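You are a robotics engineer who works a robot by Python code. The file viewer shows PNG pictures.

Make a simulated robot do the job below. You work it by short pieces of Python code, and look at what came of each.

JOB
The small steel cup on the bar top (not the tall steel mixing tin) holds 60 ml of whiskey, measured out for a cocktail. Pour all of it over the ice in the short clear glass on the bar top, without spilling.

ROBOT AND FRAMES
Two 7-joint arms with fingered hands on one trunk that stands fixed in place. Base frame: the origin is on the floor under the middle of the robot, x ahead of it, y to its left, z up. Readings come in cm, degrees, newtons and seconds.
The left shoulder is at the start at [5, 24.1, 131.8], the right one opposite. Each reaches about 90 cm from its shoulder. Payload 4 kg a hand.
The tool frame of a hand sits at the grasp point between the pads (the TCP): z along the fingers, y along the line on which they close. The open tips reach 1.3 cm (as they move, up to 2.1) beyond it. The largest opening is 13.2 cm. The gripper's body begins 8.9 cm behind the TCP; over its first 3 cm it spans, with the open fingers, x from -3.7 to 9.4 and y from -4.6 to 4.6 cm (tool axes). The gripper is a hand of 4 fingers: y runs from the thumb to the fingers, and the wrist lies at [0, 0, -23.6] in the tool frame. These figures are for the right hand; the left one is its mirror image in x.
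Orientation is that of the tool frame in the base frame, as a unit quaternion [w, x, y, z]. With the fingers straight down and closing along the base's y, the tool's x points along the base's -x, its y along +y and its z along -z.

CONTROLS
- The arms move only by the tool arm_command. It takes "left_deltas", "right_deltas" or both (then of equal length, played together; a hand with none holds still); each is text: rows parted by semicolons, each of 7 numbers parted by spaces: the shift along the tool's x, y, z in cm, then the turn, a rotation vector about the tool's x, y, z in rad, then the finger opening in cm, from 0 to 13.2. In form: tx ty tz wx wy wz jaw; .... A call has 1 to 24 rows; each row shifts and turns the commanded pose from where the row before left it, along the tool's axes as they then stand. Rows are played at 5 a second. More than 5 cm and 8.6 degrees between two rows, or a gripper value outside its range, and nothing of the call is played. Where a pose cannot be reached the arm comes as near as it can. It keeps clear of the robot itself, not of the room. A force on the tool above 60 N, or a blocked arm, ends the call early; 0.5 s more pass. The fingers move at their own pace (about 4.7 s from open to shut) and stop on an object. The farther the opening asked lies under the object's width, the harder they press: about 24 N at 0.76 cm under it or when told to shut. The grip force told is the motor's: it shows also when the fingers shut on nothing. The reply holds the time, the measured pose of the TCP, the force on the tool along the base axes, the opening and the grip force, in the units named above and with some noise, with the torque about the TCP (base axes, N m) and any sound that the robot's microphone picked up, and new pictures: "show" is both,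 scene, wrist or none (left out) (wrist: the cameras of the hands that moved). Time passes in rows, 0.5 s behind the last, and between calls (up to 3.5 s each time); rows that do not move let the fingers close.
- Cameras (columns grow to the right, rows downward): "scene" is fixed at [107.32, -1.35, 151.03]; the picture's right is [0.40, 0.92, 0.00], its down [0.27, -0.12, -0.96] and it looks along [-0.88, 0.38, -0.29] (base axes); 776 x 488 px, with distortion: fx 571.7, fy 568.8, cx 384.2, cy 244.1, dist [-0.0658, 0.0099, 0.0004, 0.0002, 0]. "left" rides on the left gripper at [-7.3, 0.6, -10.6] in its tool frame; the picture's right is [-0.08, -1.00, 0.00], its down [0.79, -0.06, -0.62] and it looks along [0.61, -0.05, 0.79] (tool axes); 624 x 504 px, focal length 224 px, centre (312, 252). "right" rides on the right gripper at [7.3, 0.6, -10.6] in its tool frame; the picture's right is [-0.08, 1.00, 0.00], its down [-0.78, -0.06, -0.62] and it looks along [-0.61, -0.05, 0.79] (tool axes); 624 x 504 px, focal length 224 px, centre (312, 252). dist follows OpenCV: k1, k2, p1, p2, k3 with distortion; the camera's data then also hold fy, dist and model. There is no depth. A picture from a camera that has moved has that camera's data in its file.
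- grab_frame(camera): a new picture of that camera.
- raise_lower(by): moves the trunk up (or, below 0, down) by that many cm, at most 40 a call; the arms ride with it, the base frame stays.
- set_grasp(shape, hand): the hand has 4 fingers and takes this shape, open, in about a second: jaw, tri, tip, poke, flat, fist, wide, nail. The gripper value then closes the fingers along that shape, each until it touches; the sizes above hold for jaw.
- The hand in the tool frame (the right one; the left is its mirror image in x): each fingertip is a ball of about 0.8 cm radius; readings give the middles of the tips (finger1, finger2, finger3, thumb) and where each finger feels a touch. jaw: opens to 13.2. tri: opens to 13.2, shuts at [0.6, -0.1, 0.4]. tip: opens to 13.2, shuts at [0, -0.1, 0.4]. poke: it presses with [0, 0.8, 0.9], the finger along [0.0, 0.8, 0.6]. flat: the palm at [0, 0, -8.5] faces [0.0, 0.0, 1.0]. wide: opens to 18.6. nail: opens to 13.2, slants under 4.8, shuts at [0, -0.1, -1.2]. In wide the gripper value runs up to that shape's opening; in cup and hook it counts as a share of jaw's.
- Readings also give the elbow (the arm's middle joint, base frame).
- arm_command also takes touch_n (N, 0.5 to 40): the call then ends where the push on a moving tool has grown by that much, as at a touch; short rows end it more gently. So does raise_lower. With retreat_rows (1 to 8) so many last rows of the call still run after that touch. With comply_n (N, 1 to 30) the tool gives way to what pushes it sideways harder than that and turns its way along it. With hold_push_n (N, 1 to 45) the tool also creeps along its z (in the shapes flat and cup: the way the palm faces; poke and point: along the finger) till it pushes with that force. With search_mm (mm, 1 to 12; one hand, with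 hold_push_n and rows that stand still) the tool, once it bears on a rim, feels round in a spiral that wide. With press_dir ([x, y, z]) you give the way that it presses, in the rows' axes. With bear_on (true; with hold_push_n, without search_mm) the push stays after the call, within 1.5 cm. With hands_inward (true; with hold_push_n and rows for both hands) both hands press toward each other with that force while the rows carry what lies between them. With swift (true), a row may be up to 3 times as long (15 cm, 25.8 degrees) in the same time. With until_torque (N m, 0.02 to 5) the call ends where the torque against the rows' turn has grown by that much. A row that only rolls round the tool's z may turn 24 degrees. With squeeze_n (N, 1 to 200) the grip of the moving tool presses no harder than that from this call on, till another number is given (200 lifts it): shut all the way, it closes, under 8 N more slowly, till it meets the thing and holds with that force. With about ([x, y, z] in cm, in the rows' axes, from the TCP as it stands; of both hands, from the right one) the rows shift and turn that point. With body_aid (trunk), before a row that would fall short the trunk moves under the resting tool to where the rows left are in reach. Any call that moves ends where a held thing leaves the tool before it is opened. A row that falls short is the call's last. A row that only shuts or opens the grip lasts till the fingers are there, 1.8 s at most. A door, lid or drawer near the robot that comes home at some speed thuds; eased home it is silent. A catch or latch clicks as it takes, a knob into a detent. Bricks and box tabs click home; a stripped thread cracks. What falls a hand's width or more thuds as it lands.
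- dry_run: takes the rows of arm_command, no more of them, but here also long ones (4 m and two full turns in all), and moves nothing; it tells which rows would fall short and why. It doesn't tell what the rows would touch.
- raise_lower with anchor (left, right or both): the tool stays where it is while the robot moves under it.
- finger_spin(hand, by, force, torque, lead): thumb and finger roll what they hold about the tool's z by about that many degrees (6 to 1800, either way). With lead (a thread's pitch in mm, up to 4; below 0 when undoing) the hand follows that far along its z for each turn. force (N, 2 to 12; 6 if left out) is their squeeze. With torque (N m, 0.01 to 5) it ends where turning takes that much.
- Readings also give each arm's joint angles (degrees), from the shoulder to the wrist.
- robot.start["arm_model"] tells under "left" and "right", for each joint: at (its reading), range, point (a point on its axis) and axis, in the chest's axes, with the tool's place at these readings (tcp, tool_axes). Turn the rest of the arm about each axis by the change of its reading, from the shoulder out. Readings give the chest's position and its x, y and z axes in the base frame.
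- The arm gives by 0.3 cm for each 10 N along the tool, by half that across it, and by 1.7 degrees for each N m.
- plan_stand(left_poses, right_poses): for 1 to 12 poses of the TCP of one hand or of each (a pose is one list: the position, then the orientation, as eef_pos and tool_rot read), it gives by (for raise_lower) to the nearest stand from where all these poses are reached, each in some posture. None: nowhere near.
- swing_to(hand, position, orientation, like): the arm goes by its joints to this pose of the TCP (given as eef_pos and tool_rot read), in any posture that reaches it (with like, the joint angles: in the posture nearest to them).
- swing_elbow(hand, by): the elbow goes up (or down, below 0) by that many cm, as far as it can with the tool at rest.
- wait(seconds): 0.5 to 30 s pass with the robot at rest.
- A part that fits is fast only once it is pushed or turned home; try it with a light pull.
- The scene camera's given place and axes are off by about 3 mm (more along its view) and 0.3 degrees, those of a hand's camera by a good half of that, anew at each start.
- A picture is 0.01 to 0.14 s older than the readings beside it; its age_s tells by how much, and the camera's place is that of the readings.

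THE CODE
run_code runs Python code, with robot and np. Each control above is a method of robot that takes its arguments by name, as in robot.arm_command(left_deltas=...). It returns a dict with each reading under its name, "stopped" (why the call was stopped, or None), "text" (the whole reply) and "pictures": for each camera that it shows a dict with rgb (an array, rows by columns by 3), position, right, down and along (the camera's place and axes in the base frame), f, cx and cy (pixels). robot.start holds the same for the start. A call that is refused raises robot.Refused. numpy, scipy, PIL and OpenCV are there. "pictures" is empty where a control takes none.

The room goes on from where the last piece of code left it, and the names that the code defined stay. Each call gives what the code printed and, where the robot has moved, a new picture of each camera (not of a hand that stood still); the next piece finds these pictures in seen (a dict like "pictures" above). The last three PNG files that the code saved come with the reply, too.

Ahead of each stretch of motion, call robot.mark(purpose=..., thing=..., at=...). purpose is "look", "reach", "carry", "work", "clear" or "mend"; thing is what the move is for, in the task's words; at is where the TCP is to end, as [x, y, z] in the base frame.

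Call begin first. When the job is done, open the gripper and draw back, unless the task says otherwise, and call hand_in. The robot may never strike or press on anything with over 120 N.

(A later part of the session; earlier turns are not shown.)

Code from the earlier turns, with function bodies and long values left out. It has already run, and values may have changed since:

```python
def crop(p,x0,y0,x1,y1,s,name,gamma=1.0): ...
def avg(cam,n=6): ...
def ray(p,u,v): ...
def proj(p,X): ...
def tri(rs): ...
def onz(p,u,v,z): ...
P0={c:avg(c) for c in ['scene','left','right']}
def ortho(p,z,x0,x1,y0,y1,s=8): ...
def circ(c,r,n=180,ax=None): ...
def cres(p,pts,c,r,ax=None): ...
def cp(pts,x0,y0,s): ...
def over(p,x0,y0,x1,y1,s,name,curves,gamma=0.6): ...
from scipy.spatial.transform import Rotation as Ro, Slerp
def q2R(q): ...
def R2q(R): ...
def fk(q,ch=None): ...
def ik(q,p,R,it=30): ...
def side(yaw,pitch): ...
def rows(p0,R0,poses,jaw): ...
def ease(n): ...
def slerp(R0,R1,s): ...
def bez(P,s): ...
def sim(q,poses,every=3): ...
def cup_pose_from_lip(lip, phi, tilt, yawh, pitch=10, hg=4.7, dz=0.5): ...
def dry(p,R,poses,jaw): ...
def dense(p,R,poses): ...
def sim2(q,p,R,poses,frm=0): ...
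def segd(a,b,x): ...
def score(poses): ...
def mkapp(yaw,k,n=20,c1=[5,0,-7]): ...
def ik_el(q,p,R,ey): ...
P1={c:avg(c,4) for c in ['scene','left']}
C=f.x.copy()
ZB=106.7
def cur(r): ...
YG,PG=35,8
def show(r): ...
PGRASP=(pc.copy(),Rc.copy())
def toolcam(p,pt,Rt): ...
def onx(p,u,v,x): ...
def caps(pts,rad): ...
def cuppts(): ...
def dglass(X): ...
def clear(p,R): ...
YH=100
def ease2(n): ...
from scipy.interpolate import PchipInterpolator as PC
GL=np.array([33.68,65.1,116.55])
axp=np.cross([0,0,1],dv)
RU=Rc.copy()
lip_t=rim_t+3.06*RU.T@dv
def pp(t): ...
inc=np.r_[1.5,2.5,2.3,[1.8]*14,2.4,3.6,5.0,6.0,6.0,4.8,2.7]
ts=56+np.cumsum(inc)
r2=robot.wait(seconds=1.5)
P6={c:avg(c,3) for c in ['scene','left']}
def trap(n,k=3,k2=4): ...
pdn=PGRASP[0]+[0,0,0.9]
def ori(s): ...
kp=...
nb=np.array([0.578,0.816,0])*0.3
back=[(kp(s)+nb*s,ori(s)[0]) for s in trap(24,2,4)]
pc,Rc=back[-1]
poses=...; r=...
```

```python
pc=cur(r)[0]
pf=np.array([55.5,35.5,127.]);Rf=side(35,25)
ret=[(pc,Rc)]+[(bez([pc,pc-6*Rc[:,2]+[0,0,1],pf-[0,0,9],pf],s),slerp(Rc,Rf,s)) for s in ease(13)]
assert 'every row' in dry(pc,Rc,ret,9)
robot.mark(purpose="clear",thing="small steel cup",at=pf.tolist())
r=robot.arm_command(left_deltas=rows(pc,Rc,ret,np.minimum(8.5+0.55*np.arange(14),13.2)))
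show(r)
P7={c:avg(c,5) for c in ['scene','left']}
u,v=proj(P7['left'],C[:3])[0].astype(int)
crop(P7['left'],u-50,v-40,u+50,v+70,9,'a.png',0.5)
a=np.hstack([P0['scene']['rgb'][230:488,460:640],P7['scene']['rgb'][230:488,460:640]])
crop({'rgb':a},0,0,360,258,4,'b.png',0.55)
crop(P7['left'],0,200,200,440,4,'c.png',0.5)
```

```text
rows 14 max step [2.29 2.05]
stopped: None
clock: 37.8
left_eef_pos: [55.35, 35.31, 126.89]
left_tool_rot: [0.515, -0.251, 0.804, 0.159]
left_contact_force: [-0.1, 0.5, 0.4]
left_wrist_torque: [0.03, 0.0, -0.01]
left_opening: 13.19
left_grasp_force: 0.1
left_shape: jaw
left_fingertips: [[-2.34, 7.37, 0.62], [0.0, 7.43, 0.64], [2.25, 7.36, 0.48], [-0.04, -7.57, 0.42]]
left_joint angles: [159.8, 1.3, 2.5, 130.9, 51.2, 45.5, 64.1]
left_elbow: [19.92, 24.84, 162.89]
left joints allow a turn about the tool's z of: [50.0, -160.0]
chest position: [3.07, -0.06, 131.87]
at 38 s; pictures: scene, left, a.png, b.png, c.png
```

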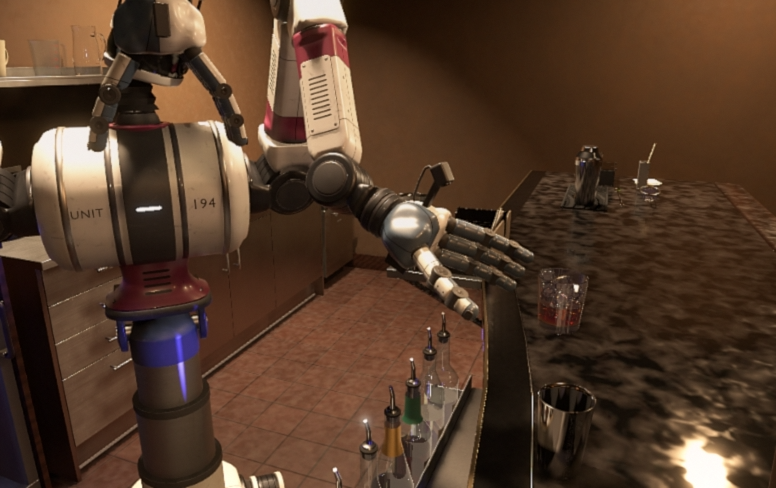

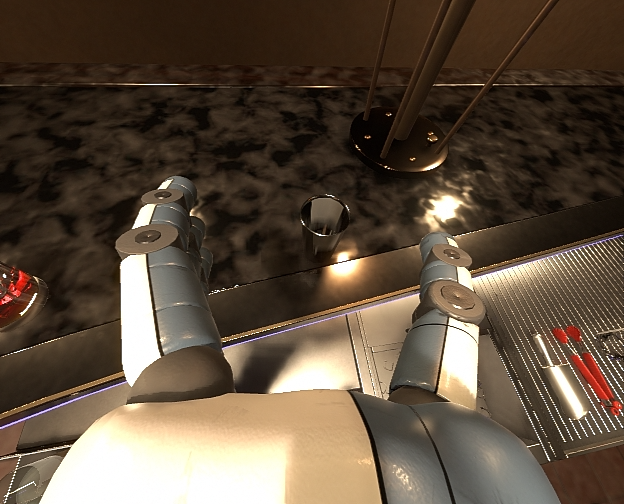

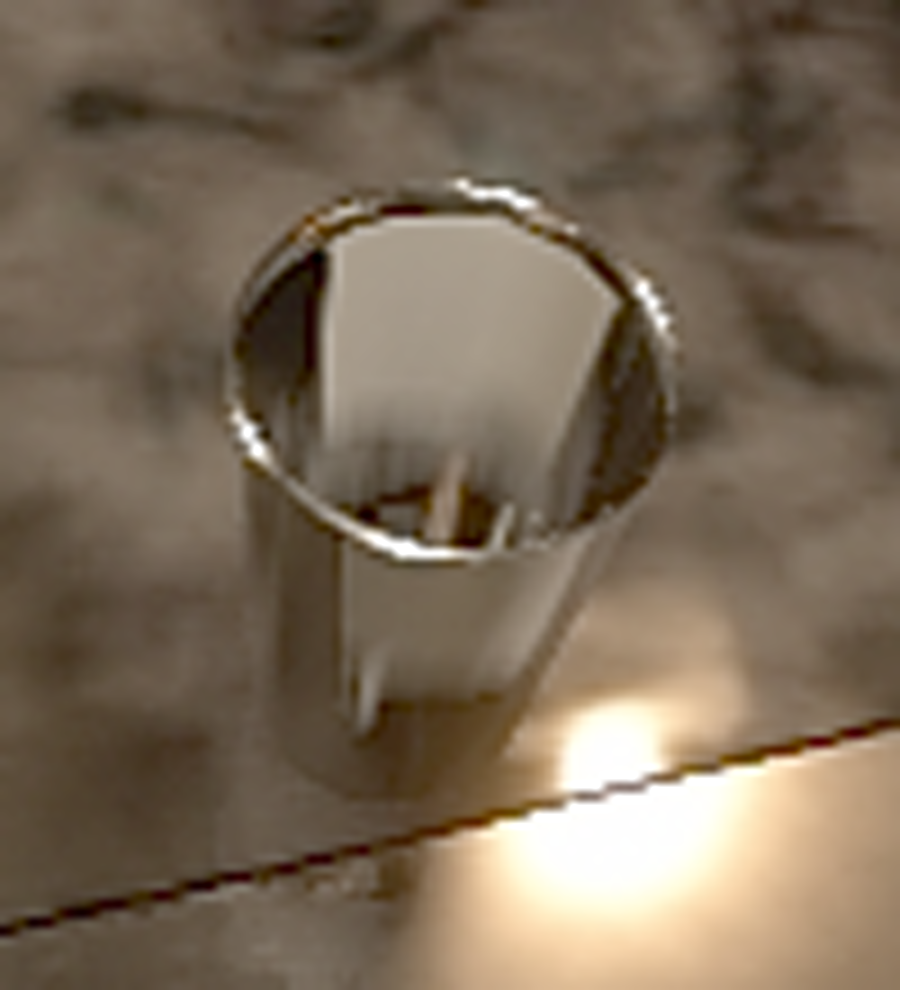

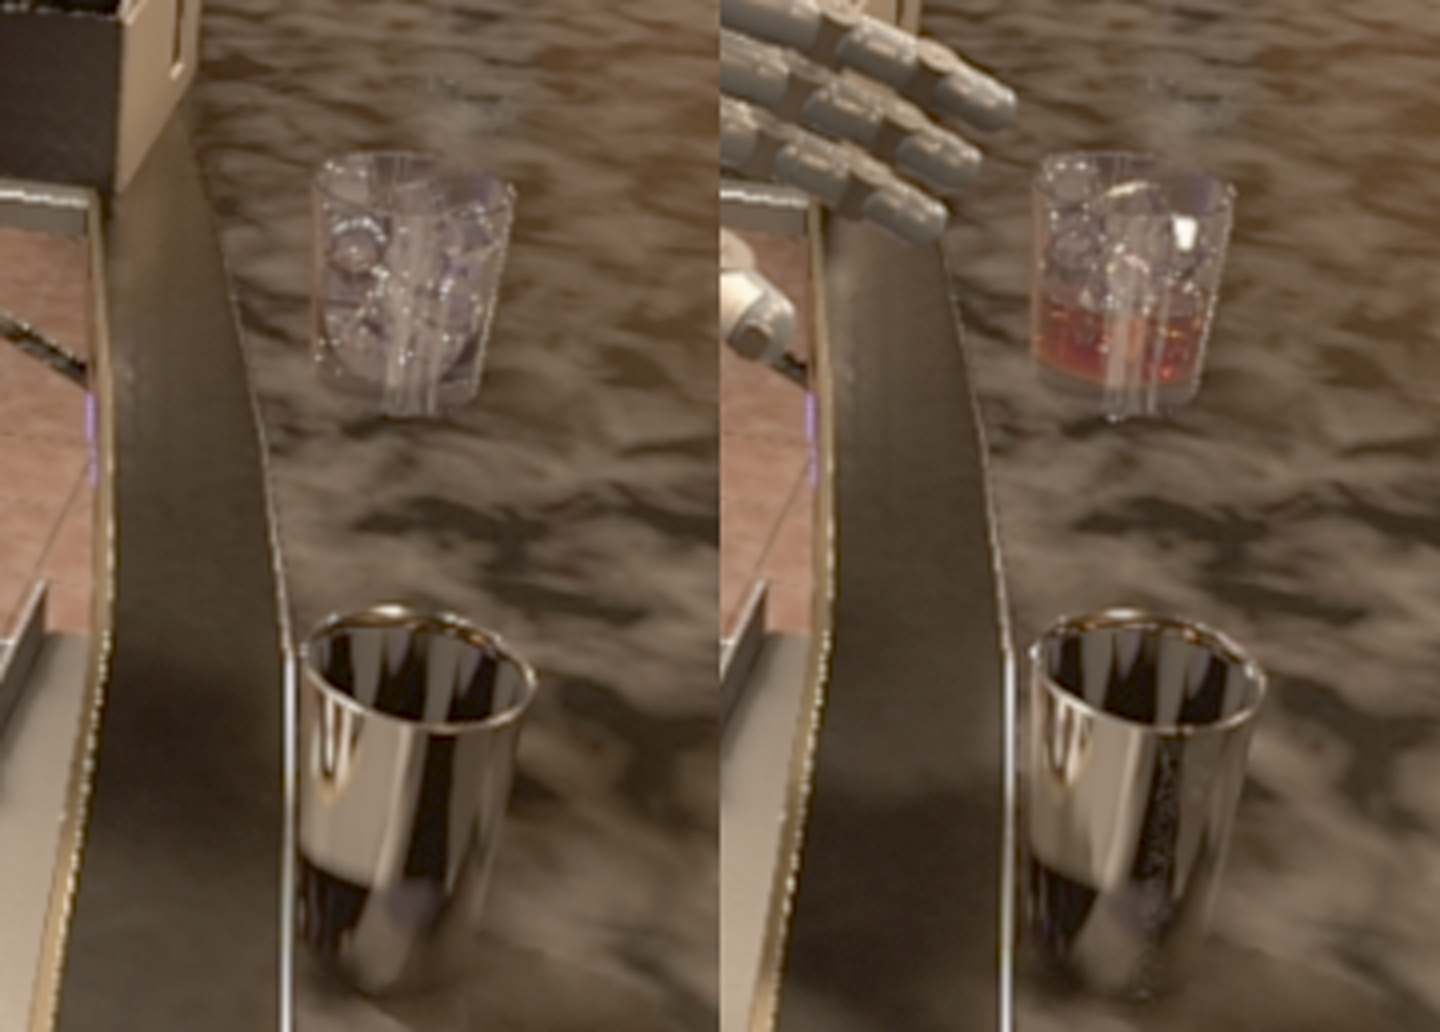

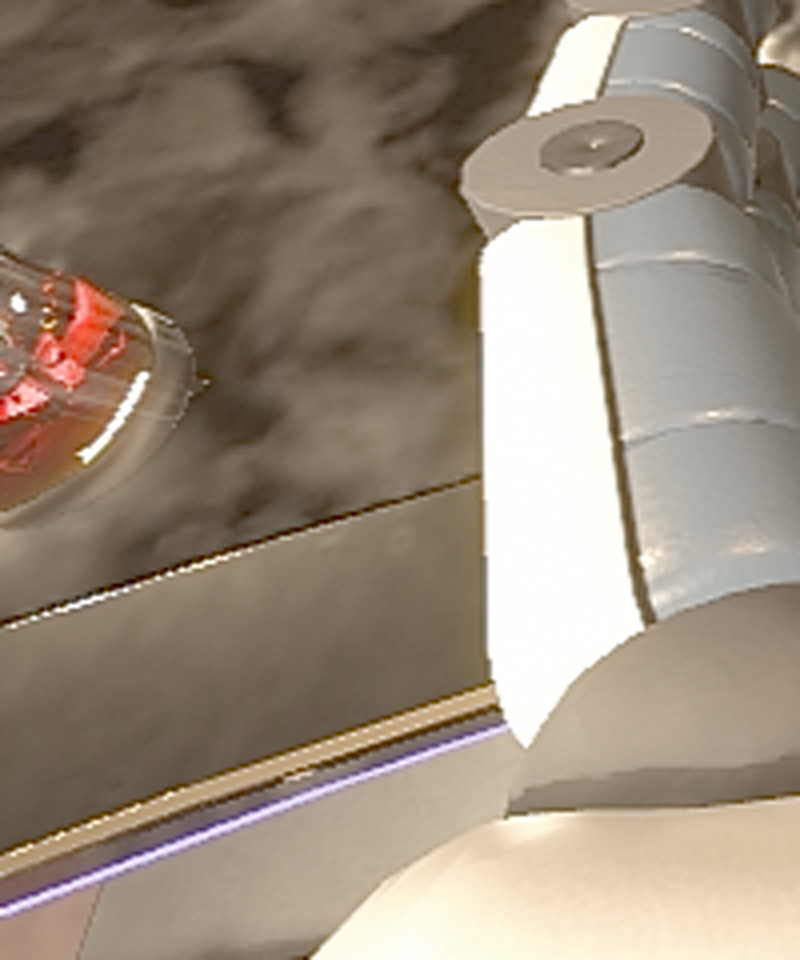

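```python
A=P1['scene']['rgb'].astype(float);B=P7['scene']['rgb'].astype(float)
B*=A[340:480,600:680].mean()/B[340:480,600:680].mean()
D=np.clip(np.abs(A-B)*8,0,255).astype(np.uint8)
crop({'rgb':D},330,140,776,488,3,'a.png')
crop({'rgb':np.hstack([P1['scene']['rgb'][300:360,510:600],P7['scene']['rgb'][300:360,510:600]])},0,0,180,60,8,'b.png',0.5)
```

```text
at 38 s; pictures: a.png, b.png
```

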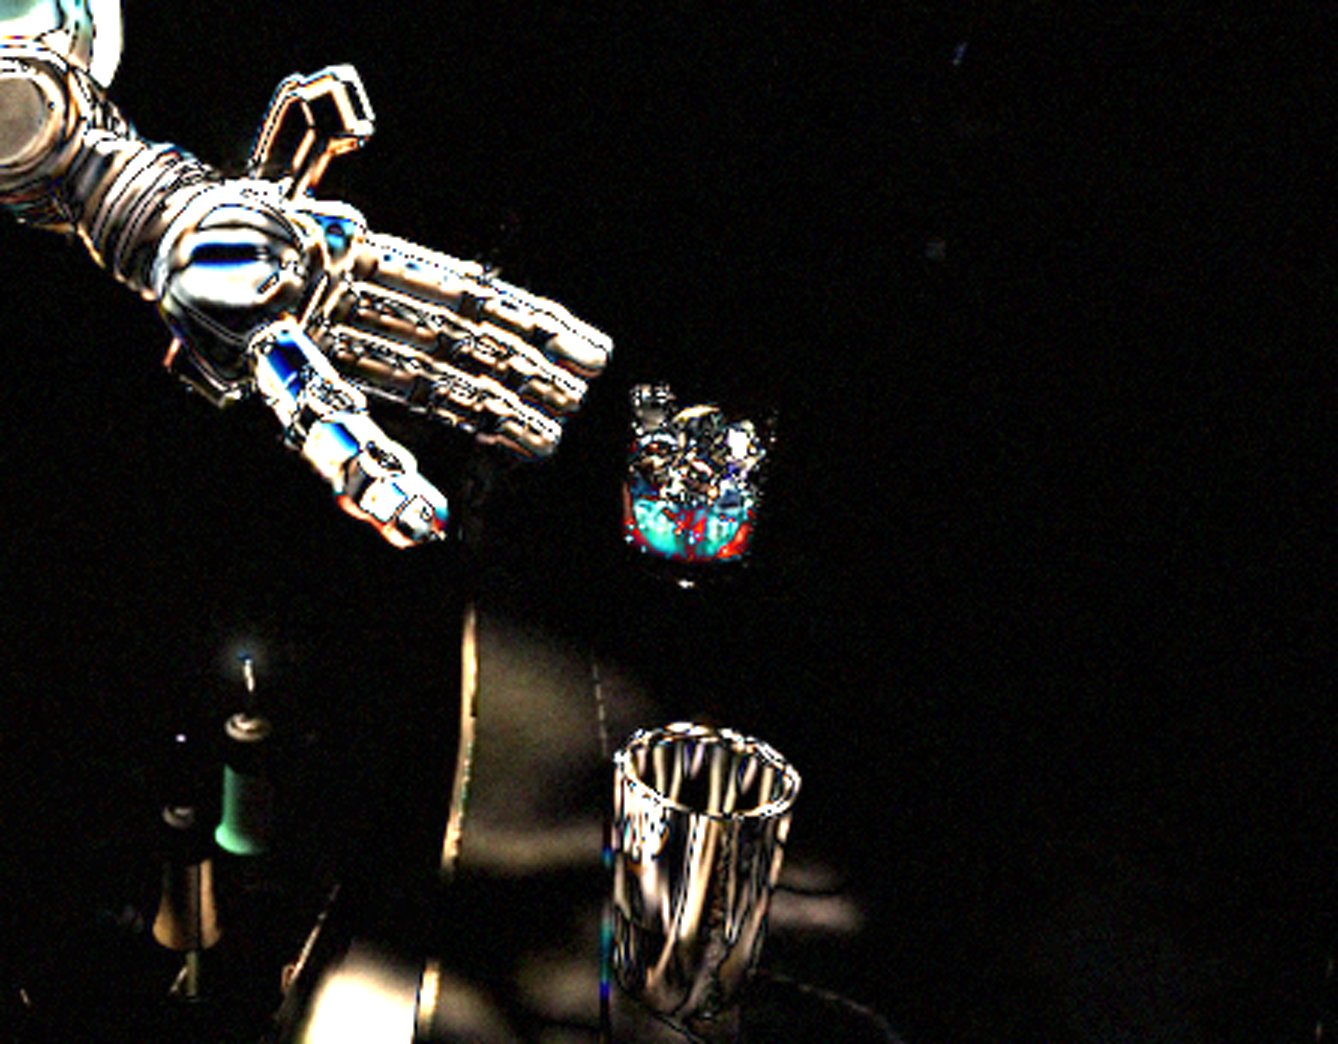

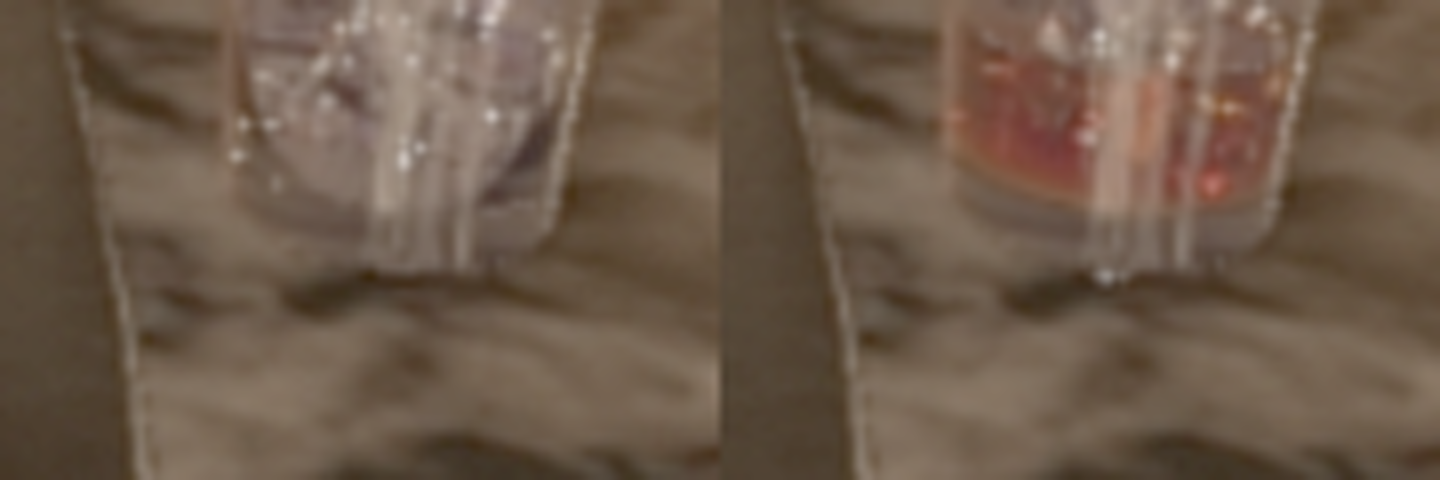

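Request:
hand_in()

```text
Handed in.
```

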